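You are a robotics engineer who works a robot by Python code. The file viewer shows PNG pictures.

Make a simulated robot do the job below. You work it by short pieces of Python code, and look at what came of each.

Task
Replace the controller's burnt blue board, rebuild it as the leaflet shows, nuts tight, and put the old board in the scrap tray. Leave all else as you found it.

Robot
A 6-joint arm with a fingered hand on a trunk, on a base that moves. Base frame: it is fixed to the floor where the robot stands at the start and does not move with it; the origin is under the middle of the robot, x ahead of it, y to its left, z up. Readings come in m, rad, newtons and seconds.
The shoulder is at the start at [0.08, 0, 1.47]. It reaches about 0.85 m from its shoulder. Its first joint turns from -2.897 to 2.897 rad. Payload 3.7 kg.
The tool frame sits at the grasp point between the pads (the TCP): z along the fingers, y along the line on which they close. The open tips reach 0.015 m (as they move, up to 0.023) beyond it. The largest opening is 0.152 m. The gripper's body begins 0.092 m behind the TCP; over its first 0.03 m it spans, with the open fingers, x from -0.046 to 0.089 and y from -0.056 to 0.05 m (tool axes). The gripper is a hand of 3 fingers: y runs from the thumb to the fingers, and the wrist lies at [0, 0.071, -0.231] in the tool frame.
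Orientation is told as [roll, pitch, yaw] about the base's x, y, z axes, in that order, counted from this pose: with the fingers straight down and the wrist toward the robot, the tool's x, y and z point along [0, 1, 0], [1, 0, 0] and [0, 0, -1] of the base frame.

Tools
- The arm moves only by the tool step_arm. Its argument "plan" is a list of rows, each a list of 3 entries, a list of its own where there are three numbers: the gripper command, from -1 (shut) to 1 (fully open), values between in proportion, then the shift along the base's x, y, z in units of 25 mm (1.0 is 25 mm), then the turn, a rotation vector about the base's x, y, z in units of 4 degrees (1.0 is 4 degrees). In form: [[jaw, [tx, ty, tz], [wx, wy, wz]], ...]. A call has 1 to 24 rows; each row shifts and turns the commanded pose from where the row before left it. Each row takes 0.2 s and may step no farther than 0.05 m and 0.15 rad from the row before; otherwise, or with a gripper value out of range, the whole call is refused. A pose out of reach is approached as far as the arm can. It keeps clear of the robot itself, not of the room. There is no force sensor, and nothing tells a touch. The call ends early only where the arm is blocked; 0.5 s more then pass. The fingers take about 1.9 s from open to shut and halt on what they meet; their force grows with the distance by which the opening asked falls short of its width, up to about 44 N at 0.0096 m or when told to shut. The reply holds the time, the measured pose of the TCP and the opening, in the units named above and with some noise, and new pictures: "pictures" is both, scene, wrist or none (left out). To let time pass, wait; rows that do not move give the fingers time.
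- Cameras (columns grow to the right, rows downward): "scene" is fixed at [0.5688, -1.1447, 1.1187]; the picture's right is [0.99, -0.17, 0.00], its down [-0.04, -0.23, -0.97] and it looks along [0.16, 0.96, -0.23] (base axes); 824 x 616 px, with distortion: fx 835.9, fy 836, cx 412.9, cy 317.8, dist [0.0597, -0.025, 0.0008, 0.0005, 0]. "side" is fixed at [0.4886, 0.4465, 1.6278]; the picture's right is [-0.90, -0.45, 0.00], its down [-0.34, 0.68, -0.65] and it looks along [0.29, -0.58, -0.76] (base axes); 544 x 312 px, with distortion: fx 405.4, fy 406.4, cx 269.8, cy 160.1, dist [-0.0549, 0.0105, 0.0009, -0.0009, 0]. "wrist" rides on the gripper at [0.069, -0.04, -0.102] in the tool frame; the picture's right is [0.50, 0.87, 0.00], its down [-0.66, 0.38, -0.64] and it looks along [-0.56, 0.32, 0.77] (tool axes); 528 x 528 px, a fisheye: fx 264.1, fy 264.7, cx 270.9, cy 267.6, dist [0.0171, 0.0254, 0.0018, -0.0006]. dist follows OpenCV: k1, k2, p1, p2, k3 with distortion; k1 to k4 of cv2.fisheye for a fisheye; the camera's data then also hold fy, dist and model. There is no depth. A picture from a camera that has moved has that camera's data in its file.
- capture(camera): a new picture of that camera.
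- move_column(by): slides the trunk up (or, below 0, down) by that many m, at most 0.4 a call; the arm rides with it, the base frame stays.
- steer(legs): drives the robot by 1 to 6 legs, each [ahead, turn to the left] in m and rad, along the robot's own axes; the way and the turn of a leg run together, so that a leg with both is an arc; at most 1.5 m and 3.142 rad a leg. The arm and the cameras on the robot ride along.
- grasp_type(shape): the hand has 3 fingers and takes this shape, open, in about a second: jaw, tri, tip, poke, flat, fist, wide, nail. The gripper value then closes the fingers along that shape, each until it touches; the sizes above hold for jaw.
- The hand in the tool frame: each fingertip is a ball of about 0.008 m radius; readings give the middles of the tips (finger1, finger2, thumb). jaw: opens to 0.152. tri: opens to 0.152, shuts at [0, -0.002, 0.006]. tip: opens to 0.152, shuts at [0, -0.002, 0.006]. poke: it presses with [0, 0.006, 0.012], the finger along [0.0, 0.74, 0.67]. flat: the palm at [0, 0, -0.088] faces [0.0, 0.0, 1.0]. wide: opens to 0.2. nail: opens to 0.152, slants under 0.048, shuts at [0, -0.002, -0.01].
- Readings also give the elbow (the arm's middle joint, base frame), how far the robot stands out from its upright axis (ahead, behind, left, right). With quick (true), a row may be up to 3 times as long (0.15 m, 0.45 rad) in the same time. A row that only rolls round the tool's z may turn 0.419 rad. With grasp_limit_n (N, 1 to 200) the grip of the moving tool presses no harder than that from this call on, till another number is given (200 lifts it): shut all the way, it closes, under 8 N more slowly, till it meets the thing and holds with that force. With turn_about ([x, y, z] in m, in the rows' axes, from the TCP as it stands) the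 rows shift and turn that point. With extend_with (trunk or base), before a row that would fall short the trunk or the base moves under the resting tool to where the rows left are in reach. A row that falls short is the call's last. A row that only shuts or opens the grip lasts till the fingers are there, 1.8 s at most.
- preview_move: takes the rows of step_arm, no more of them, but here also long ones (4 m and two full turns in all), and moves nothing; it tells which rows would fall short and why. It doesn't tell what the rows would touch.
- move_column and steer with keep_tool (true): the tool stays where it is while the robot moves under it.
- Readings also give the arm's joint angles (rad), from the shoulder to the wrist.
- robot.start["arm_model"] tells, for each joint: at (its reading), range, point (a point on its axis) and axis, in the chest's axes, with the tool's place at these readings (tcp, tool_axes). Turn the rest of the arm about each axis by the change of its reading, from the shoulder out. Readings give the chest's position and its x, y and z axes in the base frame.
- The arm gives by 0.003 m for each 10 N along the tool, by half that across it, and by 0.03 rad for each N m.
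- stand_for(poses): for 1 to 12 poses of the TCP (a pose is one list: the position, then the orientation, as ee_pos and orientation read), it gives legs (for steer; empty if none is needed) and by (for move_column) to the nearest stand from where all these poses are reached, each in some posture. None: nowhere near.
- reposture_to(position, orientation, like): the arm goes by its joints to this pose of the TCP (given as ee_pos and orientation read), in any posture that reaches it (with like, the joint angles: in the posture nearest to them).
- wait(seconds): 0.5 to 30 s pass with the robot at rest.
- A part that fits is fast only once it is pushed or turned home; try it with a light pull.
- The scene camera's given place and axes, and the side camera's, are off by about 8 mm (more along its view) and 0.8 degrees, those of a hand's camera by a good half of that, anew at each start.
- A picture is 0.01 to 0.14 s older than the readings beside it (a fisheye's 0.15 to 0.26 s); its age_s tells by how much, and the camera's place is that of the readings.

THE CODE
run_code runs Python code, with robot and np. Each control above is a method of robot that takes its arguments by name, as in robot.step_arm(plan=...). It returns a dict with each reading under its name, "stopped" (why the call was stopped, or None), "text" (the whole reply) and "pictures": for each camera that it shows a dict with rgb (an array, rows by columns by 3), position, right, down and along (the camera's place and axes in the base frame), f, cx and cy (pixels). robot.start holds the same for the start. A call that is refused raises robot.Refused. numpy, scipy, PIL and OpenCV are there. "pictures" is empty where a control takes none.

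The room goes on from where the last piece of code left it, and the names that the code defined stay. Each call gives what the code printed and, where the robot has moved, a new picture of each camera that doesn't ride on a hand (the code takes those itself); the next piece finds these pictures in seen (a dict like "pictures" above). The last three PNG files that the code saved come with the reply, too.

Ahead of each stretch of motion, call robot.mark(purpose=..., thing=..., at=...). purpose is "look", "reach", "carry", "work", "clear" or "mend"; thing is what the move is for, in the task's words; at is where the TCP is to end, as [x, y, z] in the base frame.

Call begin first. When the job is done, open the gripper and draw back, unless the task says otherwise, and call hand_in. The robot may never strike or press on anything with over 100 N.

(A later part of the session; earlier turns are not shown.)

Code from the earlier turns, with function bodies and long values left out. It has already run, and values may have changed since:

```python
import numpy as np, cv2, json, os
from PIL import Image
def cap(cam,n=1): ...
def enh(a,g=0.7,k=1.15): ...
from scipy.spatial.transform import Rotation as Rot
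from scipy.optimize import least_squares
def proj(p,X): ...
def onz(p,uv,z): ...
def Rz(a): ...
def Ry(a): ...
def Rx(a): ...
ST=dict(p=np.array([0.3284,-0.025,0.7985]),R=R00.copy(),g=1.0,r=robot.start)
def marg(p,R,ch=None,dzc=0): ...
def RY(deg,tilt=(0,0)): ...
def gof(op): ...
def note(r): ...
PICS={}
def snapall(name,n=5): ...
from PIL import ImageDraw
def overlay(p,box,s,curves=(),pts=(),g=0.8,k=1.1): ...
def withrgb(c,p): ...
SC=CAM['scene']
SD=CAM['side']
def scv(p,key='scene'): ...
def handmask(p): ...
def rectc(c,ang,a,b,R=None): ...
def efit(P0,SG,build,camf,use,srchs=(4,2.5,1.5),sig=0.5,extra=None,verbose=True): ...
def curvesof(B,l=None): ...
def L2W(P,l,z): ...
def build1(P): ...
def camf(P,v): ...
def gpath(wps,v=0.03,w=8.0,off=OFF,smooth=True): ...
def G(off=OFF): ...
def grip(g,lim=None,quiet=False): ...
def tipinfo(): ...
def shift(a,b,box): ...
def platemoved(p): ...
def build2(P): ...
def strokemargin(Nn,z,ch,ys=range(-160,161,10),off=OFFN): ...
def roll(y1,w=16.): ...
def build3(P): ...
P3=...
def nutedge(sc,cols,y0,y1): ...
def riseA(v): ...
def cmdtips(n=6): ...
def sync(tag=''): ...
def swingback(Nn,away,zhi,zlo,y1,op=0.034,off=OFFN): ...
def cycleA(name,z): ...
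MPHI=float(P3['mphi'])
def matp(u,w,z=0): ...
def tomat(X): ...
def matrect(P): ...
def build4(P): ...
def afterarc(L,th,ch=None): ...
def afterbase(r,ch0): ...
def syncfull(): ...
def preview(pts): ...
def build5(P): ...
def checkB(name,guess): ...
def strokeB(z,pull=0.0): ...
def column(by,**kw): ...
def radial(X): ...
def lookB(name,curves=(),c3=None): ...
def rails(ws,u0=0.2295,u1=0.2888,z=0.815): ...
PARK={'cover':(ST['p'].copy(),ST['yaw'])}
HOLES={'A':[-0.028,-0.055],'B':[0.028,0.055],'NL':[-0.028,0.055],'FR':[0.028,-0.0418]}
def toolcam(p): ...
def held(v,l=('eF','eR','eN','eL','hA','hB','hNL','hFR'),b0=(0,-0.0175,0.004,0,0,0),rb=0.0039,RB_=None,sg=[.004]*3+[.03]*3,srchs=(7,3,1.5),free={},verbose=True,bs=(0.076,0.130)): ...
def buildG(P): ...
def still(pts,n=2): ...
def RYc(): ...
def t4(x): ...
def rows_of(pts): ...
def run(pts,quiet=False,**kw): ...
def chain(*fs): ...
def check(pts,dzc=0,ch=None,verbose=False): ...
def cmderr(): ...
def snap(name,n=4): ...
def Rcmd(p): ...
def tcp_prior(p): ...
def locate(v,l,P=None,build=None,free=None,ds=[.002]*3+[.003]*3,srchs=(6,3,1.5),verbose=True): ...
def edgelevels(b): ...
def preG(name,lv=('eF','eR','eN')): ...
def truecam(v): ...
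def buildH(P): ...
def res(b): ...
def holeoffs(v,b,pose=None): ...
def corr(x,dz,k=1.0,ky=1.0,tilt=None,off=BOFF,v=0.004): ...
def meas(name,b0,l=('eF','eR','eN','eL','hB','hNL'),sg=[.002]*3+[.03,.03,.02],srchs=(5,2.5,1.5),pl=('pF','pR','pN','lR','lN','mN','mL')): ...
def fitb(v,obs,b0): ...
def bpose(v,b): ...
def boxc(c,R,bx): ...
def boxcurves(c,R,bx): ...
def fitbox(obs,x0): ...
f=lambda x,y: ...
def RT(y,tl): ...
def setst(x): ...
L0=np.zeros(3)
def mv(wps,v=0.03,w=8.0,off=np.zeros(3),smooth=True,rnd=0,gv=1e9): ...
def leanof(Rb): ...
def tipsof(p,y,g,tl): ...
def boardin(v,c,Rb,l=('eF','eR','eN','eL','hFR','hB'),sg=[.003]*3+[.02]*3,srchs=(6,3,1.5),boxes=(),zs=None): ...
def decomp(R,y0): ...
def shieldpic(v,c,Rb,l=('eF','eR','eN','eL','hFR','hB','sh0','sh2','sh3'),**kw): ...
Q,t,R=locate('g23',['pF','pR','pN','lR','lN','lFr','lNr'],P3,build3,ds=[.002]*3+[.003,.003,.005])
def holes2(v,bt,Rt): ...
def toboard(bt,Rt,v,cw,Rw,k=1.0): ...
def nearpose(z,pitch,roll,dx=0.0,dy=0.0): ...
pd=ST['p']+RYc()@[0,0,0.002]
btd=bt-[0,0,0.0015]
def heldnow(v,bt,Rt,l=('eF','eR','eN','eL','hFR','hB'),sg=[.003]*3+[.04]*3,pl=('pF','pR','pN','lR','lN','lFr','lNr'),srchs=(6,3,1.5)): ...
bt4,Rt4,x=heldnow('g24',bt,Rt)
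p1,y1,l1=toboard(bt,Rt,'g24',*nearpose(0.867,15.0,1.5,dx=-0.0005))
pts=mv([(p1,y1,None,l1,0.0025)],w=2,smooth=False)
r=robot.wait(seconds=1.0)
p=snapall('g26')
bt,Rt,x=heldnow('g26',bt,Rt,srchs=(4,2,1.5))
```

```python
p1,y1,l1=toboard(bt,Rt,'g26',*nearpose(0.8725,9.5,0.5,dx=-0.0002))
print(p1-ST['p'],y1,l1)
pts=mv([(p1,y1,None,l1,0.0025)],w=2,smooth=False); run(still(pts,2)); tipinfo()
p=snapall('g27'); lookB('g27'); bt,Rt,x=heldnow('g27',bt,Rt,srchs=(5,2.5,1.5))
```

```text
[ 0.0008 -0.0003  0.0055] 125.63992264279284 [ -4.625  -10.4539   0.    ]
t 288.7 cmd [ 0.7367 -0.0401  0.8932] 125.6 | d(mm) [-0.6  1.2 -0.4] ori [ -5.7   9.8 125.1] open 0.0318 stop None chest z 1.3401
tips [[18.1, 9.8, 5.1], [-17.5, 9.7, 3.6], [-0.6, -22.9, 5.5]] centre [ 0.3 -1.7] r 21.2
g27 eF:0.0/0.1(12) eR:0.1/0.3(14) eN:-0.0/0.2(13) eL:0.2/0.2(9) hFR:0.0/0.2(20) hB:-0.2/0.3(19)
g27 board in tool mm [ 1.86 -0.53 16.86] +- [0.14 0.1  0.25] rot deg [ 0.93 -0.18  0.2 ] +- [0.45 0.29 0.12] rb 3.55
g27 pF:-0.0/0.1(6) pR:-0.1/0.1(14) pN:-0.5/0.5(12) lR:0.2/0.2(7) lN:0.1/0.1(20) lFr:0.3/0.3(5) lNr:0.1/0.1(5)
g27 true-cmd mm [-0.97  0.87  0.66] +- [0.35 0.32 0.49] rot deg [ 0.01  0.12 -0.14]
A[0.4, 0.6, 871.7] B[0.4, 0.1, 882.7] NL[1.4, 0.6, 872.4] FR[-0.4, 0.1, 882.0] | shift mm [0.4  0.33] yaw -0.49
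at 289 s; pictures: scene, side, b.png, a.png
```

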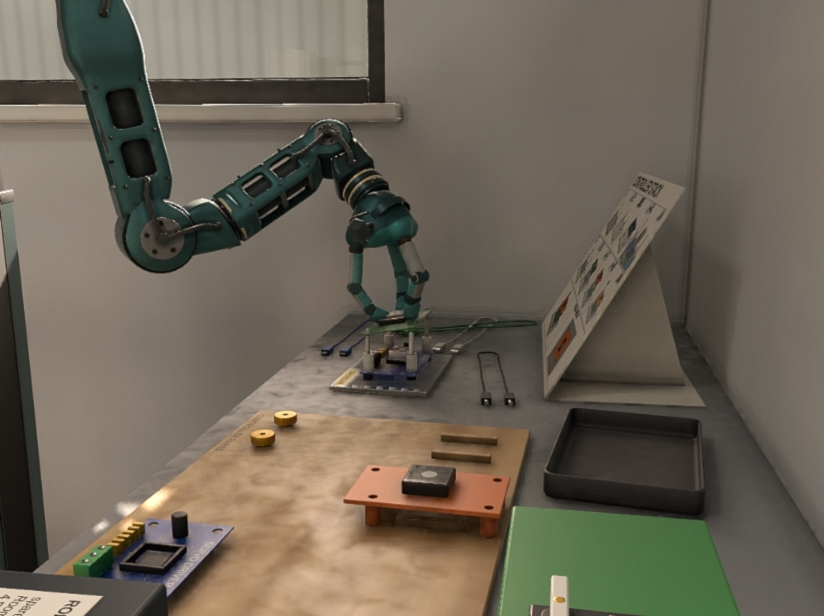

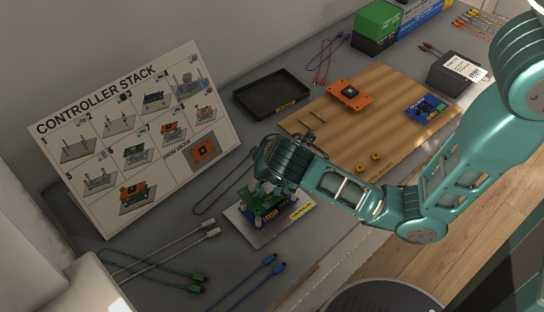

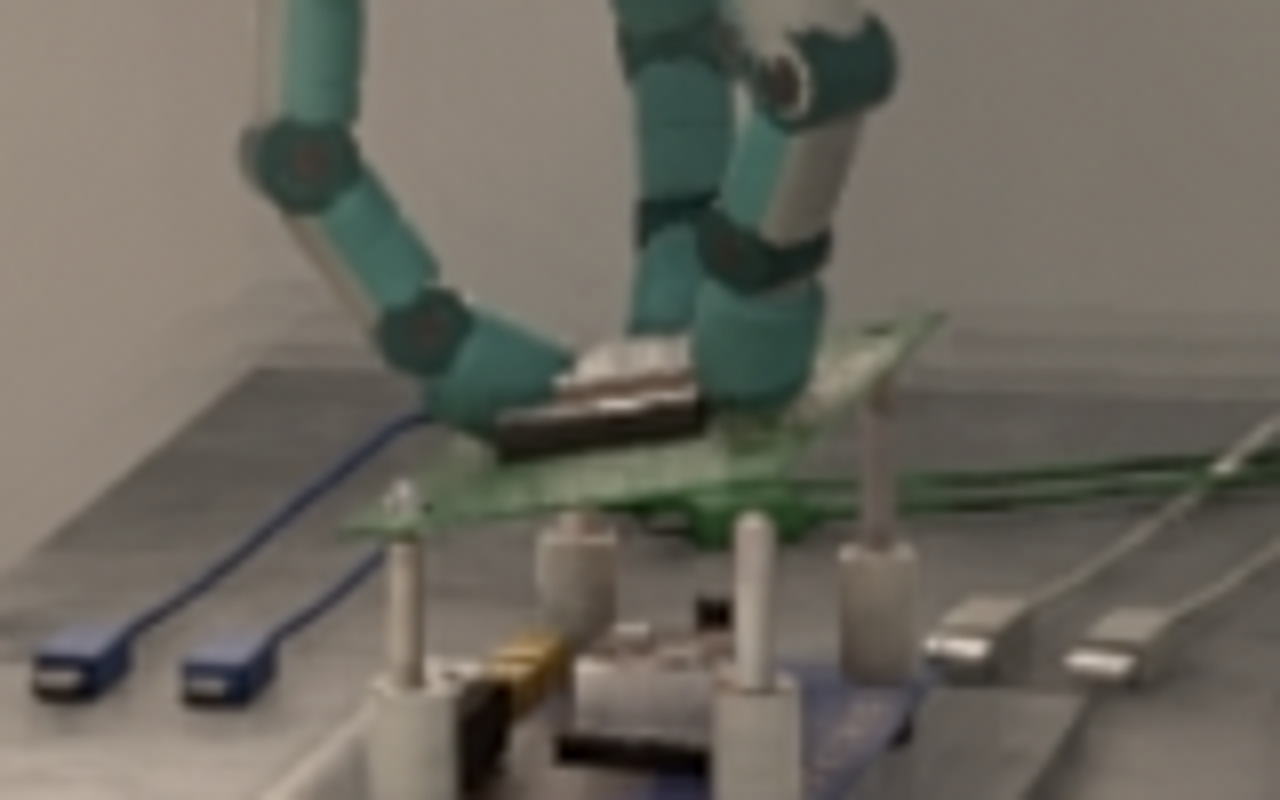

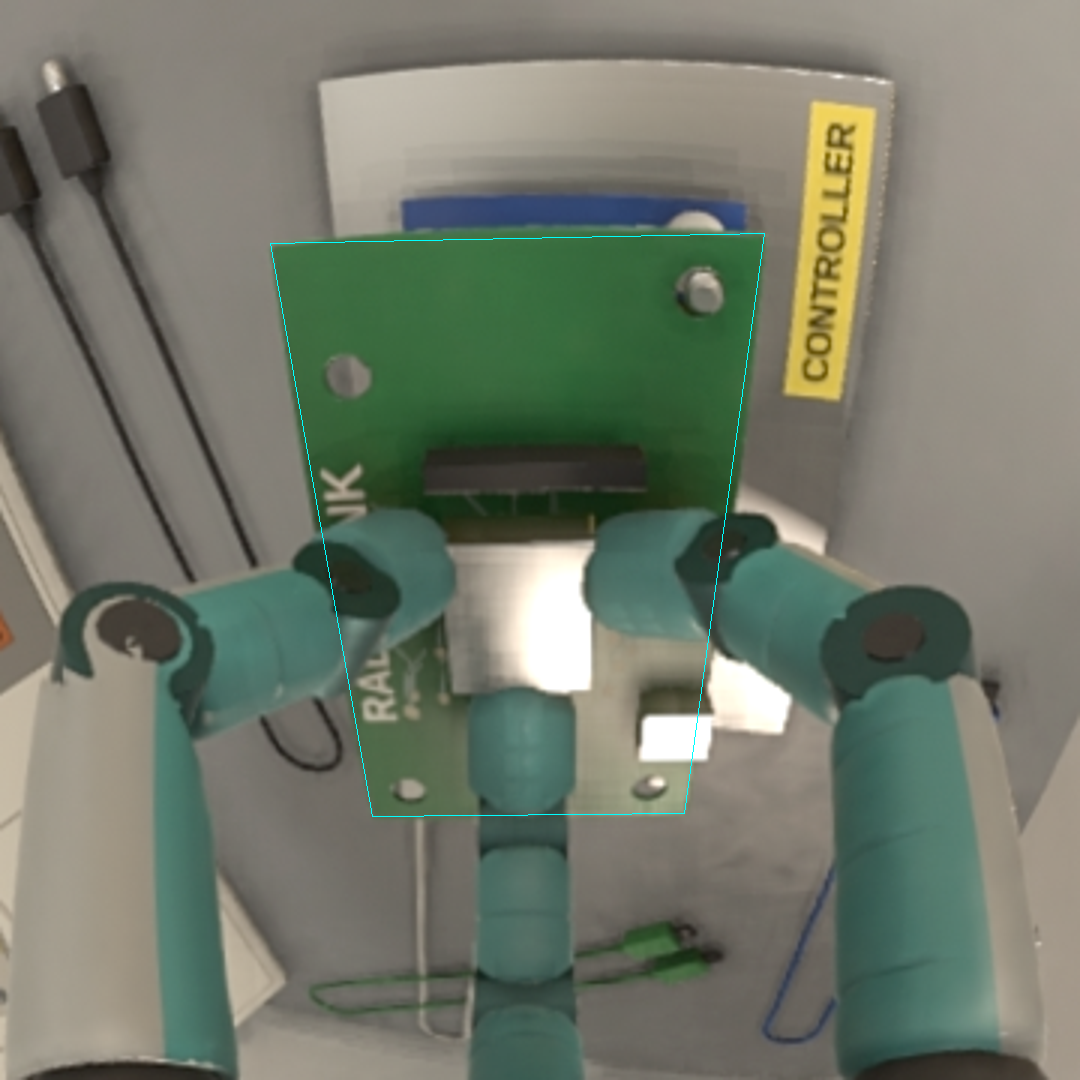

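```python
pa,ya,la=toboard(bt,Rt,'g27',*nearpose(0.8815,9.0,0.3,dx=-0.0002,dy=0.0))
pb,yb,lb=toboard(bt,Rt,'g27',*nearpose(0.897,0,0))
robot.mark(purpose='carry',thing='green board',at=[float(a) for a in matp(0.259,0.08,0.833)])
pts=mv([(pa,ya,None,la,0.003),(pb,yb,None,lb,0.006)],w=4,smooth=False); print(len(pts)); run(still(pts,2)); tipinfo()
p=snapall('g28'); lookB('g28'); bt,Rt,x=heldnow('g28',bt,Rt,srchs=(5,2.5,1.5),l=('eF','eR','eN','eL','hFR','hB','hA','hNL'))
RC1=matp(0.259,0.0805,0.8166)
for rot_ in (0,-8,-15,-25,-90):
    p_,y_,l_=toboard(bt,Rt,'g28',RC1,Rz(MPHI+np.radians(rot_))); print(rot_,np.round(p_,4),round(y_,1),l_,marg(p_,RT(y_,l_)),marg(p_+[0,0,.06],RT(y_,l_))[1])
```

```text
6
t 290.8 cmd [ 0.739  -0.0414  0.9132] 126.2 | d(mm) [ 0.5 -0.4 -0.5] ori [  0.5   1.  126.5] open 0.0317 stop None chest z 1.3401
tips [[18.1, 9.8, 5.1], [-18.1, 9.9, 4.2], [0.3, -23.2, 5.4]] centre [-0.  -1.7] r 21.5
g28 eF:0.1/0.1(12) eR:-0.1/0.3(14) eN:-0.1/0.2(12) eL:0.1/0.5(9) hFR:-0.2/0.2(20) hB:-0.3/0.3(20) hA:0.1/0.3(19) hNL:0.5/0.5(20)
g28 board in tool mm [ 1.56 -0.72 17.02] +- [0.11 0.1  0.22] rot deg [-0.54  0.94  0.12] +- [0.34 0.27 0.09] rb 3.68
g28 pF:-0.1/0.1(6) pR:-0.0/0.1(14) pN:-0.4/0.4(12) lR:0.1/0.1(7) lN:0.1/0.1(20) lFr:0.3/0.3(5) lNr:0.1/0.1(5)
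g28 true-cmd mm [-0.57  0.49  1.15] +- [0.42 0.38 0.59] rot deg [-0.14  0.21  0.09]
A[0.9, -0.1, 898.5] B[0.7, -0.1, 896.2] NL[0.7, -0.1, 897.1] FR[0.9, -0.0, 897.4] | shift mm [ 0.84 -0.09] yaw 0.1
0 [ 0.7605 -0.3566  0.8325] 126.5 [-0.5868 -1.8096  0.    ] (array([ 0.6176,  0.3603,  1.4498, -0.2025, -1.1121, -2.8135]), np.float64(0.1884674273757434)) 0.1452518704851471
-8 [ 0.7607 -0.3567  0.8325] 118.5 [-0.8027 -1.6924  0.    ] (array([ 0.5931,  0.3719,  1.4315, -0.3145, -1.1471, -2.6411]), np.float64(0.36085404964295265)) 0.2948781641749858
-15 [ 0.7609 -0.3568  0.8325] 111.5 [-0.9768 -1.566   0.    ] (array([ 0.5734,  0.3864,  1.4084, -0.403 , -1.1882, -2.4972]), np.float64(0.5047203891684964)) 0.4216954433616449
-25 [ 0.7612 -0.3569  0.8325] 101.5 [-1.1958 -1.3509  0.    ] (array([ 0.5486,  0.4135,  1.3646, -0.5114, -1.26  , -2.3039]), np.float64(0.698024776479421)) 0.5634271785486817
-90 [ 0.7619 -0.3587  0.8325] 36.5 [-1.4598  0.5231  0.    ] (array([ 0.5117,  0.7363,  0.7796, -0.6748, -1.779 , -1.2163]), np.float64(0.21928520069787405)) 0.03951791218301981
at 291 s; pictures: scene, side, b.png, a.png
```

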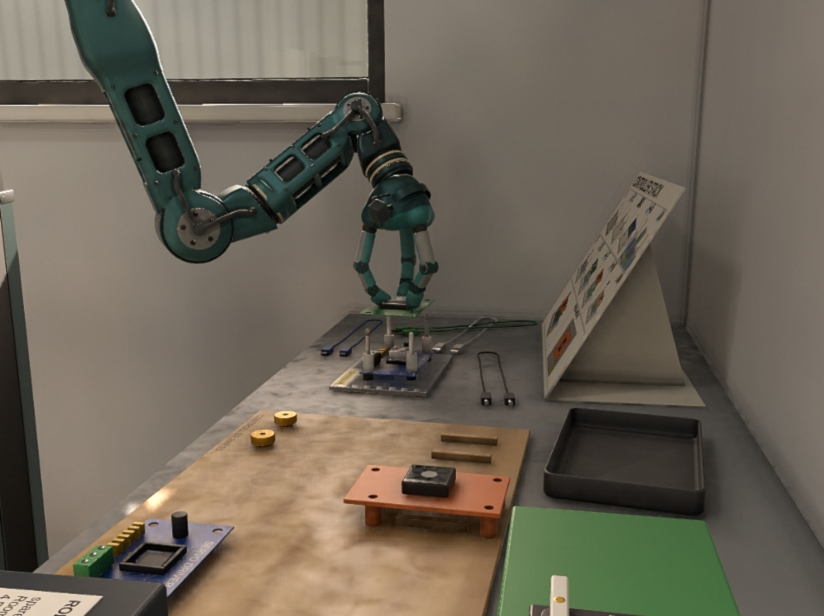

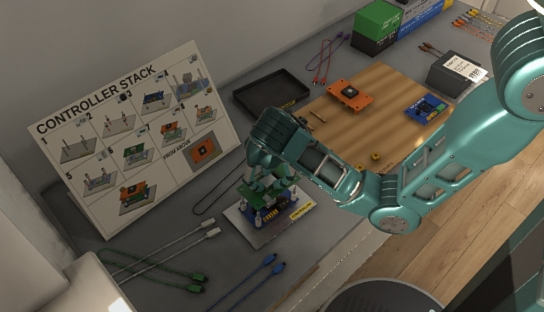

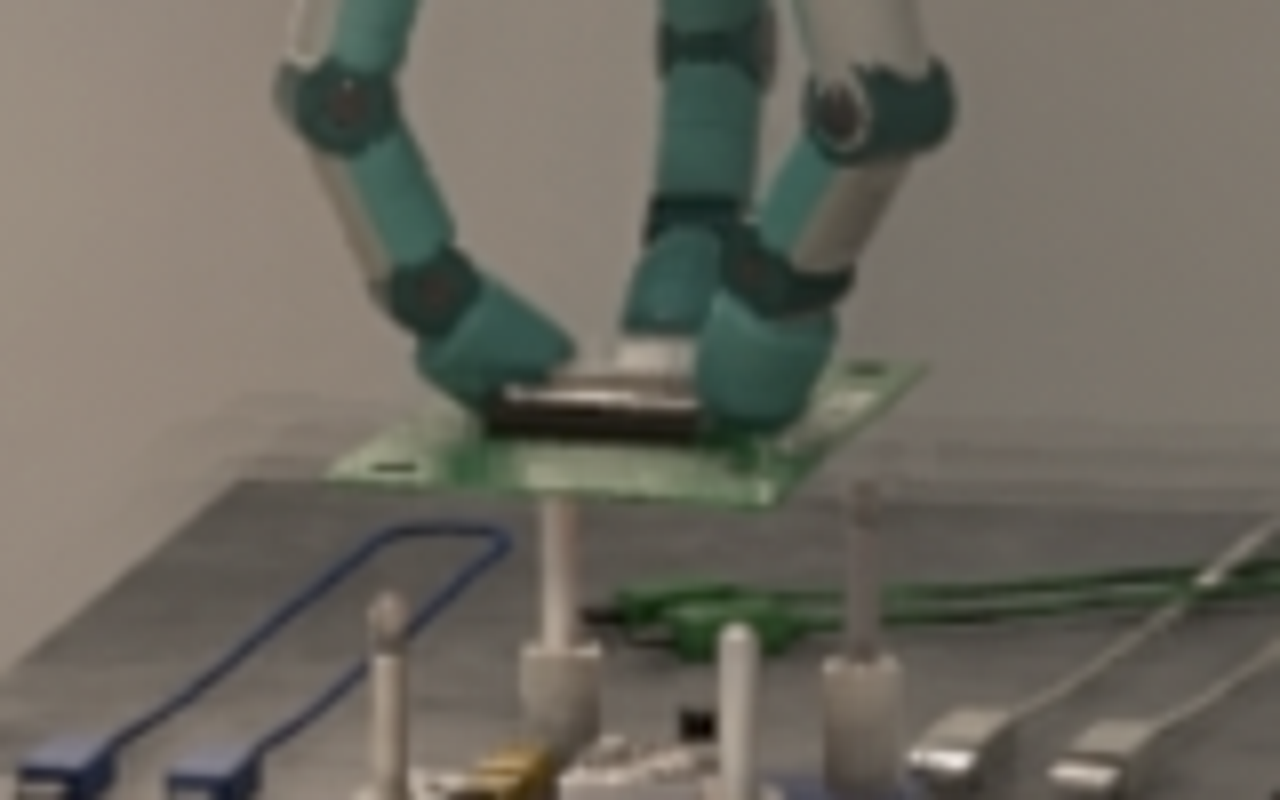

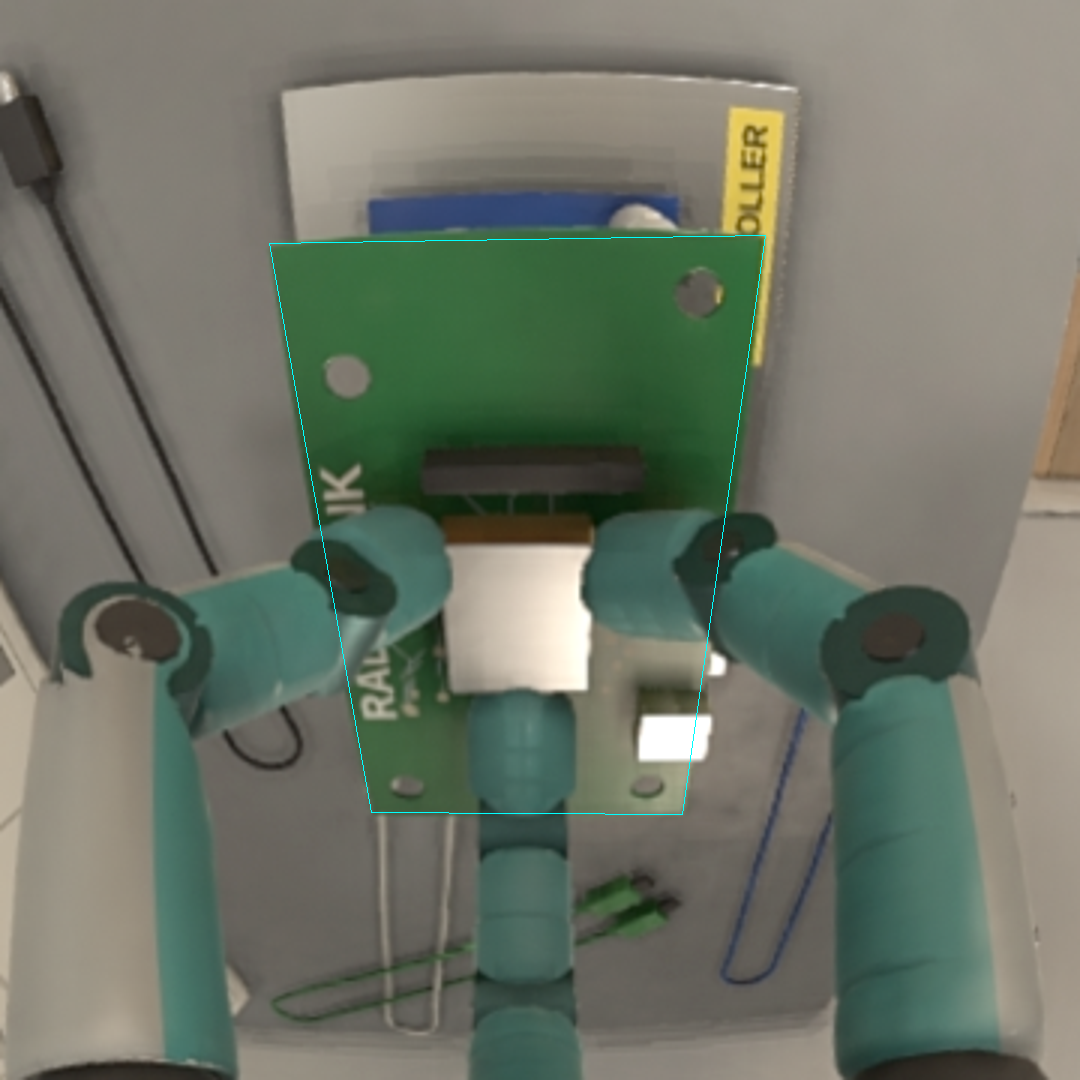

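```python
pe,ye,le=toboard(bt,Rt,'g28',RC1,Rz(MPHI+np.radians(-4)))
p0=ST['p'].copy(); mid=p0+(pe-p0)*0.55; mid[2]=p0[2]+0.002
pts=mv([(mid,(ye+ST['yaw'])/2,None,None,0.028),(pe+[0,0,0.030],ye,None,le,0.028),(pe+[0,0,0.008],None,None,None,0.010),(pe,None,None,None,0.004)],rnd=1.0)
print(len(pts),check(pts)); run(still(pts,2)); sync('park')
p=snapall('g29'); lookB('g29'); btp,Rtp,_=heldnow('g29',bt,Rt,srchs=(5,2.5,1.5),l=('eF','eR','eN','eL','hFR','hB','hA','hNL'),pl=None)
s=scv(p); u=proj(s,np.r_[P3['c'],0.835])[0].astype(int); overlay(s,(u[0]-60,u[1]-40,u[0]+60,u[1]+40),9).save('c.png')
```

```text
17 0.205
t 295.1 cmd [ 0.7606 -0.3567  0.8325] 122.5 | d(mm) [-1.1  1.4  0.4] ori [ -0.9   1.6 122.5] open 0.0318 stop None chest z 1.3401
sync park [ 0.   0.7 -0.4]
g29 eF:-0.2/0.2(12) eR:-0.0/0.2(14) eN:-0.4/0.5(12) eL:-0.3/0.3(9) hFR:-0.1/0.2(20) hB:0.0/0.5(20) hA:-0.1/0.2(20) hNL:0.5/0.5(20)
g29 board in tool mm [ 1.49 -0.81 16.56] +- [0.11 0.1  0.22] rot deg [0.34 0.22 0.51] +- [0.32 0.26 0.1 ] rb 3.79
at 295 s; pictures: scene, side, b.png, a.png, c.png
```

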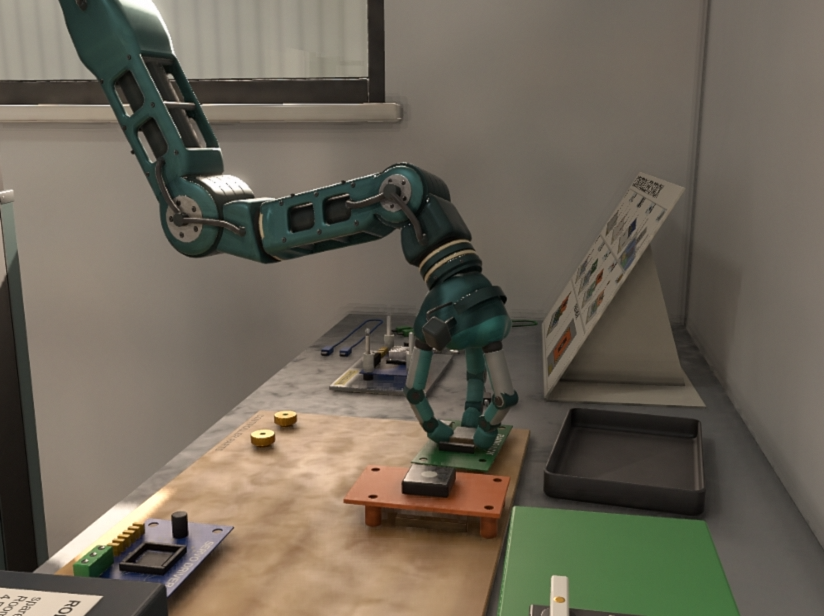

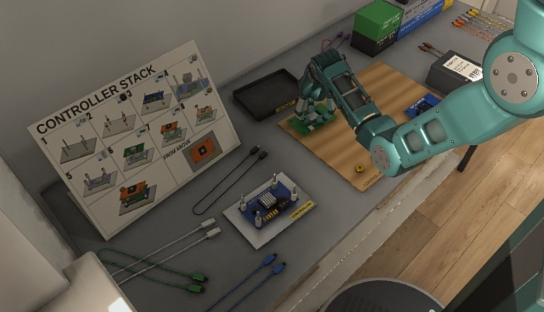

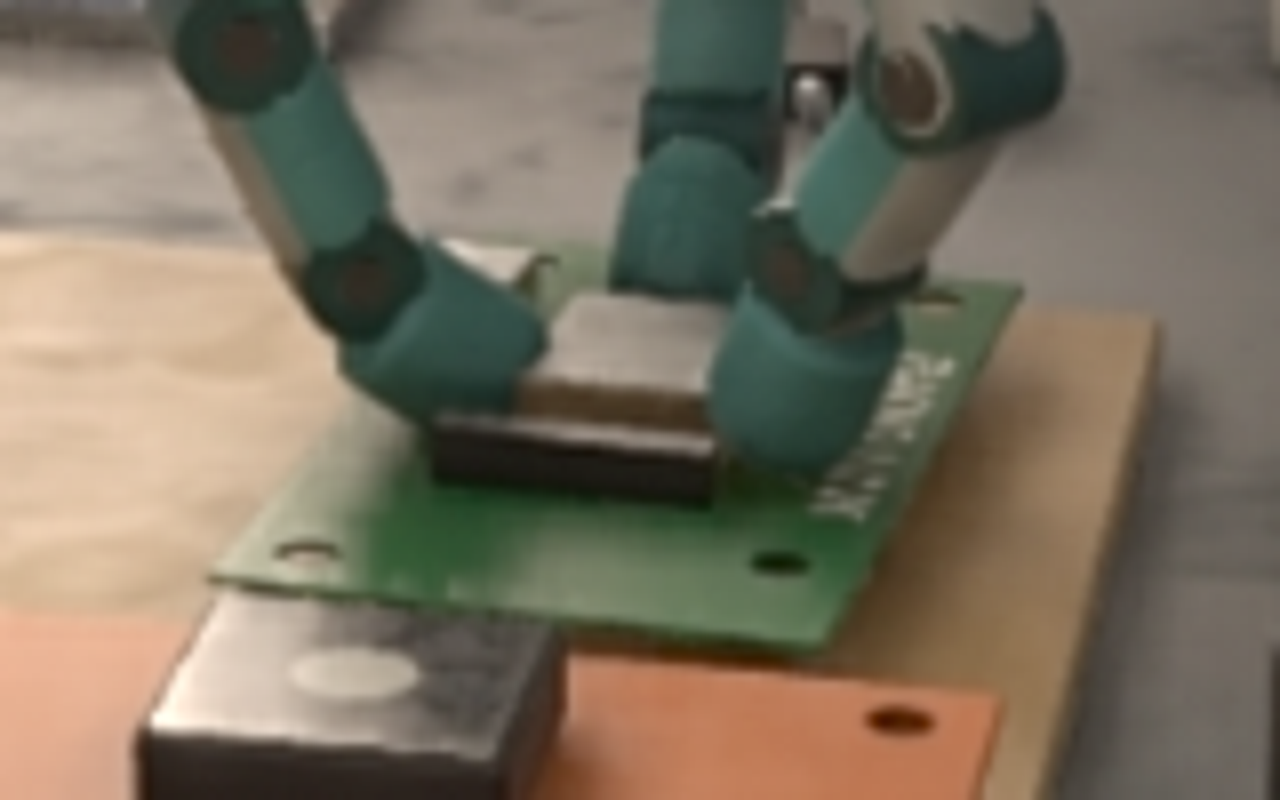

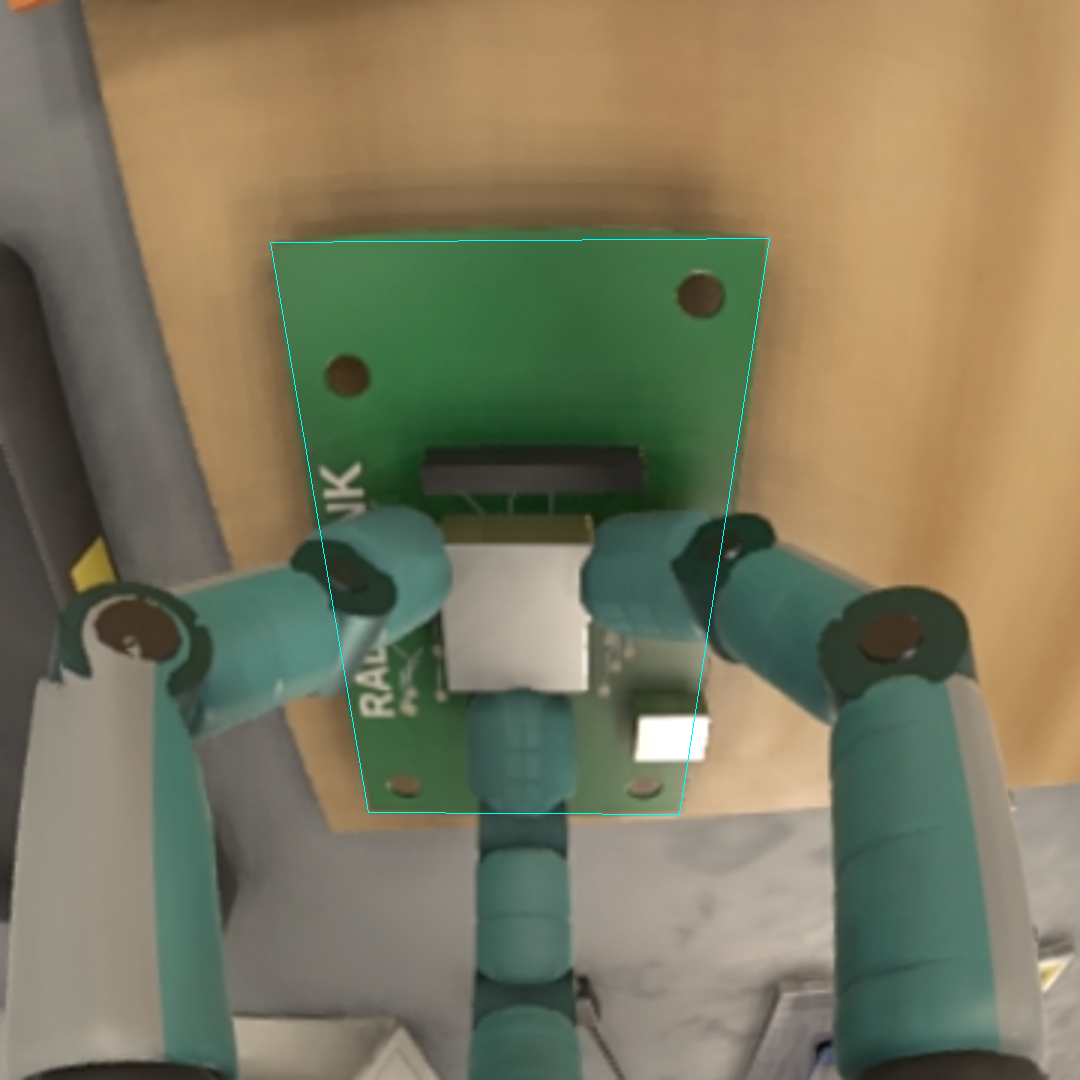

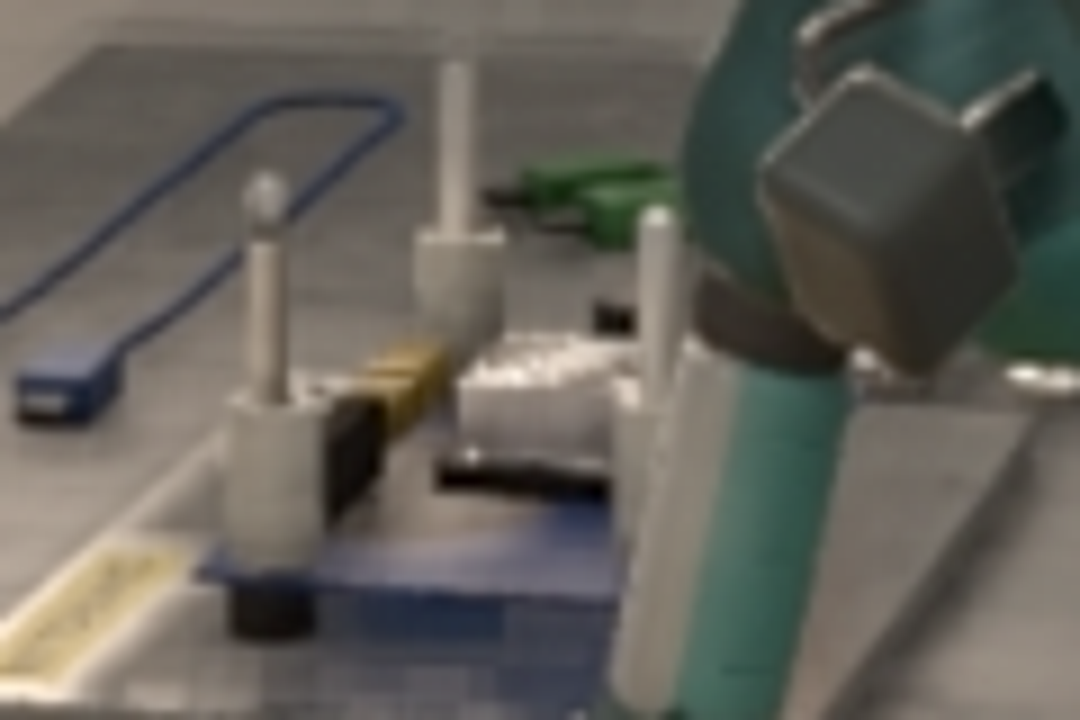

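```python
PARK['green']=(ST['p'].copy(),ST['yaw'],ST['tilt'].copy(),btp,Rtp)
def topview(cam,c,ang,z,hx=0.06,hy=0.08,ppm=6000):
    "rectified view of the plane z; up = local +x (far), left = local +y"
    H,W=int(2*hx*ppm),int(2*hy*ppm); i,j=np.mgrid[:H,:W]; L=np.stack([hx-(i+.5)/ppm,hy-(j+.5)/ppm,0*i],-1).reshape(-1,3)
    uv=proj(cam,L@Rz(ang).T+np.r_[c[:2],z]).reshape(H,W,2).astype(np.float32)
    im=Image.fromarray(enh(cv2.remap(cam['rgb'],uv[...,0],uv[...,1],cv2.INTER_CUBIC),0.8,1.1)); d=ImageDraw.Draw(im)
    for a in np.arange(-0.1,0.101,0.01):
        for b in np.arange(-0.1,0.101,0.01):
            x,y=(hy-b)*ppm,(hx-a)*ppm; k=4 if (abs(a)<1e-6 or abs(b)<1e-6) else 1; d.line([x-k,y,x+k,y],fill=(255,0,0)); d.line([x,y-k,x,y+k],fill=(255,0,0))
    return im
sdp=cap('side',12); scp=cap('scene',8)
s=withrgb(SD,sdp); u=proj(s,np.r_[P3['c'],0.83])[0].astype(int); overlay(s,(u[0]-50,u[1]-42,u[0]+50,u[1]+42),10).save('a.png')
s=withrgb(SC,scp); overlay(s,(50,495,250,605),6).save('b.png')
for k in HOLES:
    X=L2W(P3,HOLES[k],0.843)
    for dzc in (0,0.06,0.13):
        ok=[y for y in range(-180,181,5) if min(marg(X+[0,0,h],RY(y),None,dzc)[1] for h in (0,0.062))>0.04]
        br=[0]+[i+1 for i in range(len(ok)-1) if ok[i+1]-ok[i]>5]+[len(ok)]
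        print(k,dzc,[(ok[br[i]],ok[br[i+1]-1]) for i in range(len(br)-1)] if ok else None)
```

```text
A 0 [(-175, -120), (110, 160)]
A 0.06 [(-175, -105), (90, 165)]
A 0.13 [(-175, -85), (70, 165)]
B 0 [(-160, -95), (110, 175)]
B 0.06 [(-160, -80), (90, 175)]
B 0.13 [(-165, -50), (65, 175)]
NL 0 [(-180, -180), (-155, -100), (120, 180)]
NL 0.06 [(-180, -180), (-160, -80), (105, 180)]
NL 0.13 [(-180, -180), (-160, -60), (80, 180)]
FR 0 [(-175, -115), (100, 160)]
FR 0.06 [(-175, -95), (85, 160)]
FR 0.13 [(-175, -75), (60, 165)]
at 295 s; pictures: a.png, b.png
```

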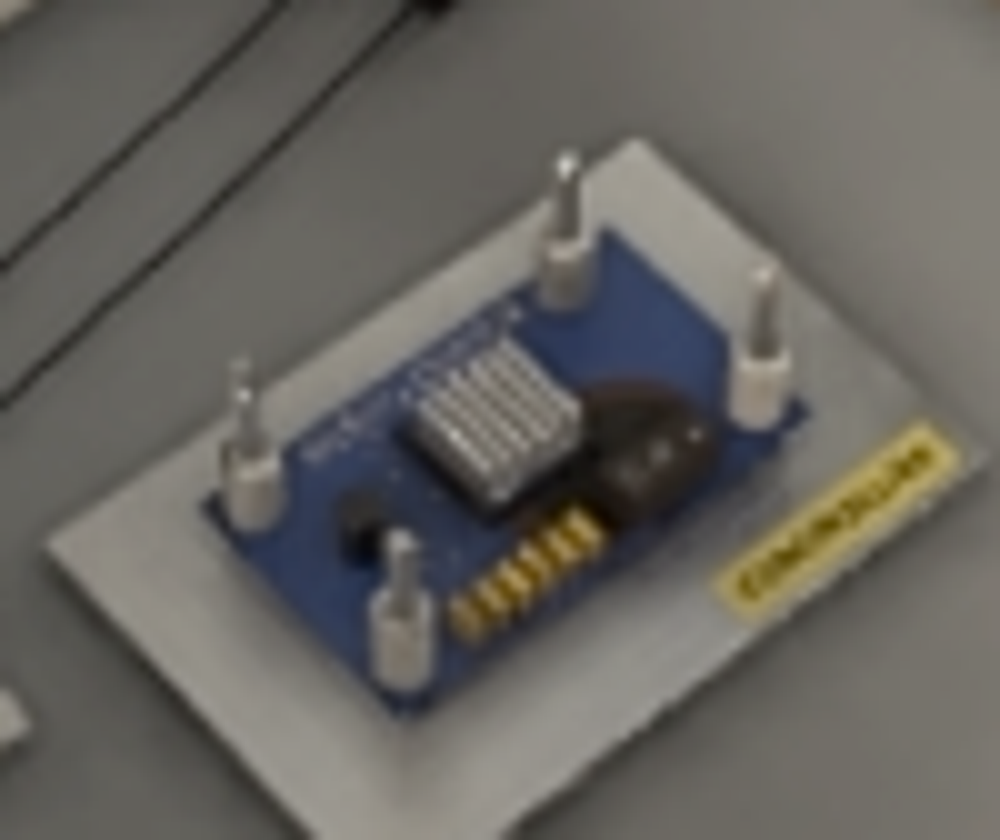

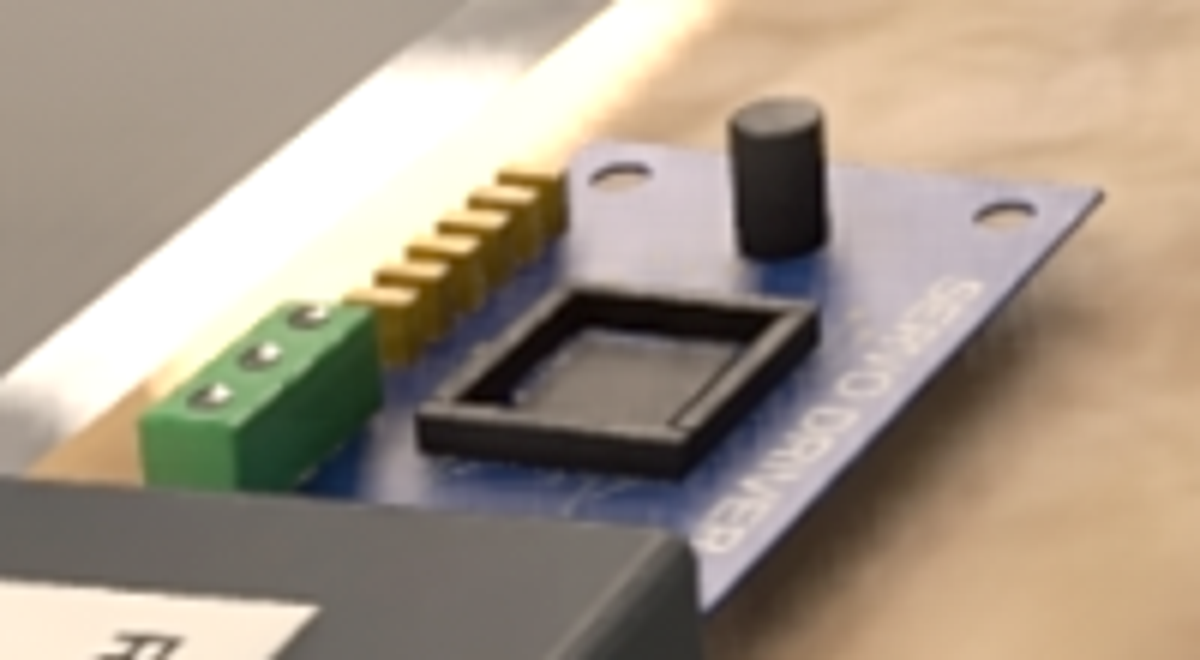

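```python
def yranges(X,hs,dzc=0,ch=None,m=0.04):
    ok=[y for y in range(-180,181,5) if min(marg(X+[0,0,h],RY(y),ch,dzc)[1] for h in hs)>m]
    br=[0]+[i+1 for i in range(len(ok)-1) if ok[i+1]-ok[i]>5]+[len(ok)]
    return [(ok[br[i]],ok[br[i+1]-1]) for i in range(len(br)-1)] if ok else None
for dzc in (0,0.07,0.10,0.13):
    print('dzc',dzc,'sink',yranges(L2W(P3,[0.005,0],0.838),(0,0.07),dzc),'A',yranges(L2W(P3,HOLES['A'],0.843),(0,0.062),dzc),'FR',yranges(L2W(P3,HOLES['FR'],0.843),(0,0.062),dzc))
    for u,w in((0.055,0.19),(0.125,0.04),(0.125,0.10),(0.125,0.16),(0.125,0.22),(0.175,0.035),(0.175,0.095)):
        X=matp(u,w,0.828); print('   ',u,w,np.round(radial(X),2),yranges(X,(0,0.05),dzc))
print(tomat([0.5794,-0.2461,0]),tomat([0.5549,-0.3063,0]),tomat([0.474,-0.555,0]),tomat([0.6976,-0.494,0]))
# new board parts from the scene picture
s=withrgb(SC,scp); f=lambda x,y:np.array([x/6+50-0.42,y/6+495-0.42])
for z in (0.8166,):
    pts_={k:onz(s,f(*uv),z) for k,uv in dict(FL=(1104,189),hB=(1004,213),hNL=(620,175),frNRb=(418,449),frFRb=(684,477),frFLb=(820,343),capb=(783,247),tNRb=(150,500),tFLb=(383,395)).items()}
    d=pts_['hB']-pts_['hNL']; an=np.arctan2(d[1],d[0]); cN=(pts_['hB']+pts_['hNL'])/2-Rz(an)@[0,0.055,0]; print('holes apart',np.linalg.norm(d),np.degrees(an),cN)
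    for k,X in pts_.items(): print(k,np.round((X-cN)@Rz(an)*1000,1))
    def height(b,uv):
        r=least_squares(lambda h:proj(s,b+[0,0,h[0]])[0]-f(*uv),[0.005],x_scale=0.001); return round(r.x[0]*1000,1)
    print('frame h',height(pts_['frFRb'],(684,436)),'cap h',height(pts_['capb'],(776,116)),'term h',height(pts_['tFLb'],(376,310)))
```

```text
dzc 0 sink [(-165, -110), (110, 170)] A [(-175, -120), (110, 160)] FR [(-175, -115), (100, 160)]
    0.055 0.19 [-65.25   0.36] [(-180, -165), (35, 105), (125, 180)]
    0.125 0.04 [-38.59   0.35] [(-180, -140), (65, 130), (155, 180)]
    0.125 0.1 [-47.49   0.37] [(-180, -150), (55, 120), (145, 180)]
    0.125 0.16 [-55.25   0.4 ] [(-180, -150), (40, 115), (135, 180)]
    0.125 0.22 [-61.86   0.44] [(-180, -150), (30, 105), (130, 180)]
    0.175 0.035 [-35.87   0.4 ] [(-180, -130), (60, 130), (155, 180)]
    0.175 0.095 [-43.92   0.42] [(-180, -135), (50, 125), (150, 180)]
dzc 0.07 sink [(-170, -90), (90, 170)] A [(-175, -100), (90, 165)] FR [(-175, -95), (80, 165)]
    0.055 0.19 [-65.25   0.36] [(-180, -145), (15, 105), (125, 180)]
    0.125 0.04 [-38.59   0.35] [(-180, -120), (45, 130), (150, 180)]
    0.125 0.1 [-47.49   0.37] [(-180, -130), (35, 120), (145, 180)]
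    0.125 0.16 [-55.25   0.4 ] [(-180, -130), (20, 115), (135, 180)]
    0.125 0.22 [-61.86   0.44] [(-180, -125), (0, 110), (130, 180)]
    0.175 0.035 [-35.87   0.4 ] [(-180, -110), (40, 135), (155, 180)]
    0.175 0.095 [-43.92   0.42] [(-180, -115), (25, 125), (145, 180)]
dzc 0.1 sink [(-170, -80), (85, 170)] A [(-175, -90), (80, 165)] FR [(-175, -85), (75, 165)]
    0.055 0.19 [-65.25   0.36] [(-180, -135), (5, 105), (125, 180)]
    0.125 0.04 [-38.59   0.35] [(-180, -110), (35, 130), (150, 180)]
    0.125 0.1 [-47.49   0.37] [(-180, -115), (20, 125), (140, 180)]
    0.125 0.16 [-55.25   0.4 ] [(-180, -115), (5, 115), (135, 180)]
    0.125 0.22 [-61.86   0.44] [(-180, -135), (10, 110), (130, 180)]
    0.175 0.035 [-35.87   0.4 ] [(-180, -100), (25, 135), (155, 180)]
    0.175 0.095 [-43.92   0.42] [(-180, -100), (10, 125), (145, 180)]
dzc 0.13 sink [(-170, -70), (70, 170)] A [(-175, -85), (70, 165)] FR [(-175, -75), (60, 165)]
    0.055 0.19 [-65.25   0.36] [(-180, -120), (-10, 105), (125, 180)]
    0.125 0.04 [-38.59   0.35] [(-180, -100), (20, 130), (150, 180)]
    0.125 0.1 [-47.49   0.37] [(-180, -100), (5, 125), (140, 180)]
    0.125 0.16 [-55.25   0.4 ] [(-180, -120), (10, 115), (135, 180)]
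    0.125 0.22 [-61.86   0.44] [(-180, -155), (30, 110), (125, 180)]
    0.175 0.035 [-35.87   0.4 ] [(-180, -95), (25, 135), (155, 180)]
    0.175 0.095 [-43.92   0.42] [(-180, -120), (35, 125), (145, 180)]
[0.05  0.045 0.   ] [0.05 0.11 0.  ] [0.069  0.3709 0.    ] [0.253 0.23  0.   ]
holes apart 0.055446468271430474 -21.653505602685964 [ 0.4751 -0.5551  0.8166]
FL [37.8 64.1  0. ]
hB [27.7 55.   0. ]
hNL [-27.7  55.    0. ]
frNRb [-14.6 -15.8   0. ]
frFRb [ 20.  -15.6   0. ]
frFLb [20.5 17.7  0. ]
capb [ 3.6 40.4  0. ]
tNRb [-39.1 -32.6   0. ]
tFLb [-26.   -4.9   0. ]
frame h 5.3 cap h 18.4 term h 11.3
at 295 s; pictures: none, as the robot has not moved
```

```python
robot.mark(purpose='clear',thing='green board',at=[float(a) for a in ST['p']+[0,0,0.10]])
grip(gof(0.043),6,quiet=True)
column(0.10)
SP={k:L2W(P3,HOLES[k],0)[:2] for k in HOLES}
OFFS=np.array([0,-0.0012,0.])
robot.mark(purpose='reach',thing='white spacer',at=[*map(float,SP['FR']),0.843])
pts=mv([([*SP['FR'],0.925],92,gof(0.024),L0,0.04),([*SP['FR'],0.902],90,None,None,0.015)],off=OFFS,rnd=1.0)
print(len(pts),check(pts)); run(still(pts,3)); sync('s')
p=snapall('s0')
PL=['pF','pR','pN','pL','lR','lN','lFr','lNr']
Q,t,R=locate('s0',PL,P3,build3,ds=[.002]*3+[.003,.003,.005])
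overlay(truecam('s0'),(60,20,480,400),3).save('a.png')
topview(truecam('s0'),P3['c'],P3['phi'],0.820).save('b.png')
s=scv(p); u=proj(s,np.r_[P3['c'],0.85])[0].astype(int); overlay(s,(u[0]-60,u[1]-45,u[0]+60,u[1]+40),9).save('c.png')
```

```text
t 298.1 cmd [ 0.7606 -0.356   0.9321] 122.5 | d(mm) [-0.4 -0.4 -0.1] ori [ -1.    1.4 122.6] open 0.0429 stop None chest z 1.4394
10 0.213
t 300.8 cmd [ 0.7468 -0.0904  0.902 ] 90.0 | d(mm) [-0.1 -0.8 -0.9] ori [ 0.5  0.  90.4] open 0.0246 stop None chest z 1.4394
sync s [-0.1 -0.7  0.2]
s0 pF:-0.1/0.1(17) pR:-0.1/0.1(14) pN:-0.6/0.6(20) pL:0.1/0.1(6) lR:0.1/0.1(7) lN:0.2/0.2(20) lFr:0.4/0.4(5) lNr:0.2/0.2(5)
s0 true-cmd mm [-1.11  0.86  1.  ] +- [0.34 0.3  0.39] rot deg [0.08 0.35 0.34]
at 301 s; pictures: scene, side, a.png, b.png, c.png
```

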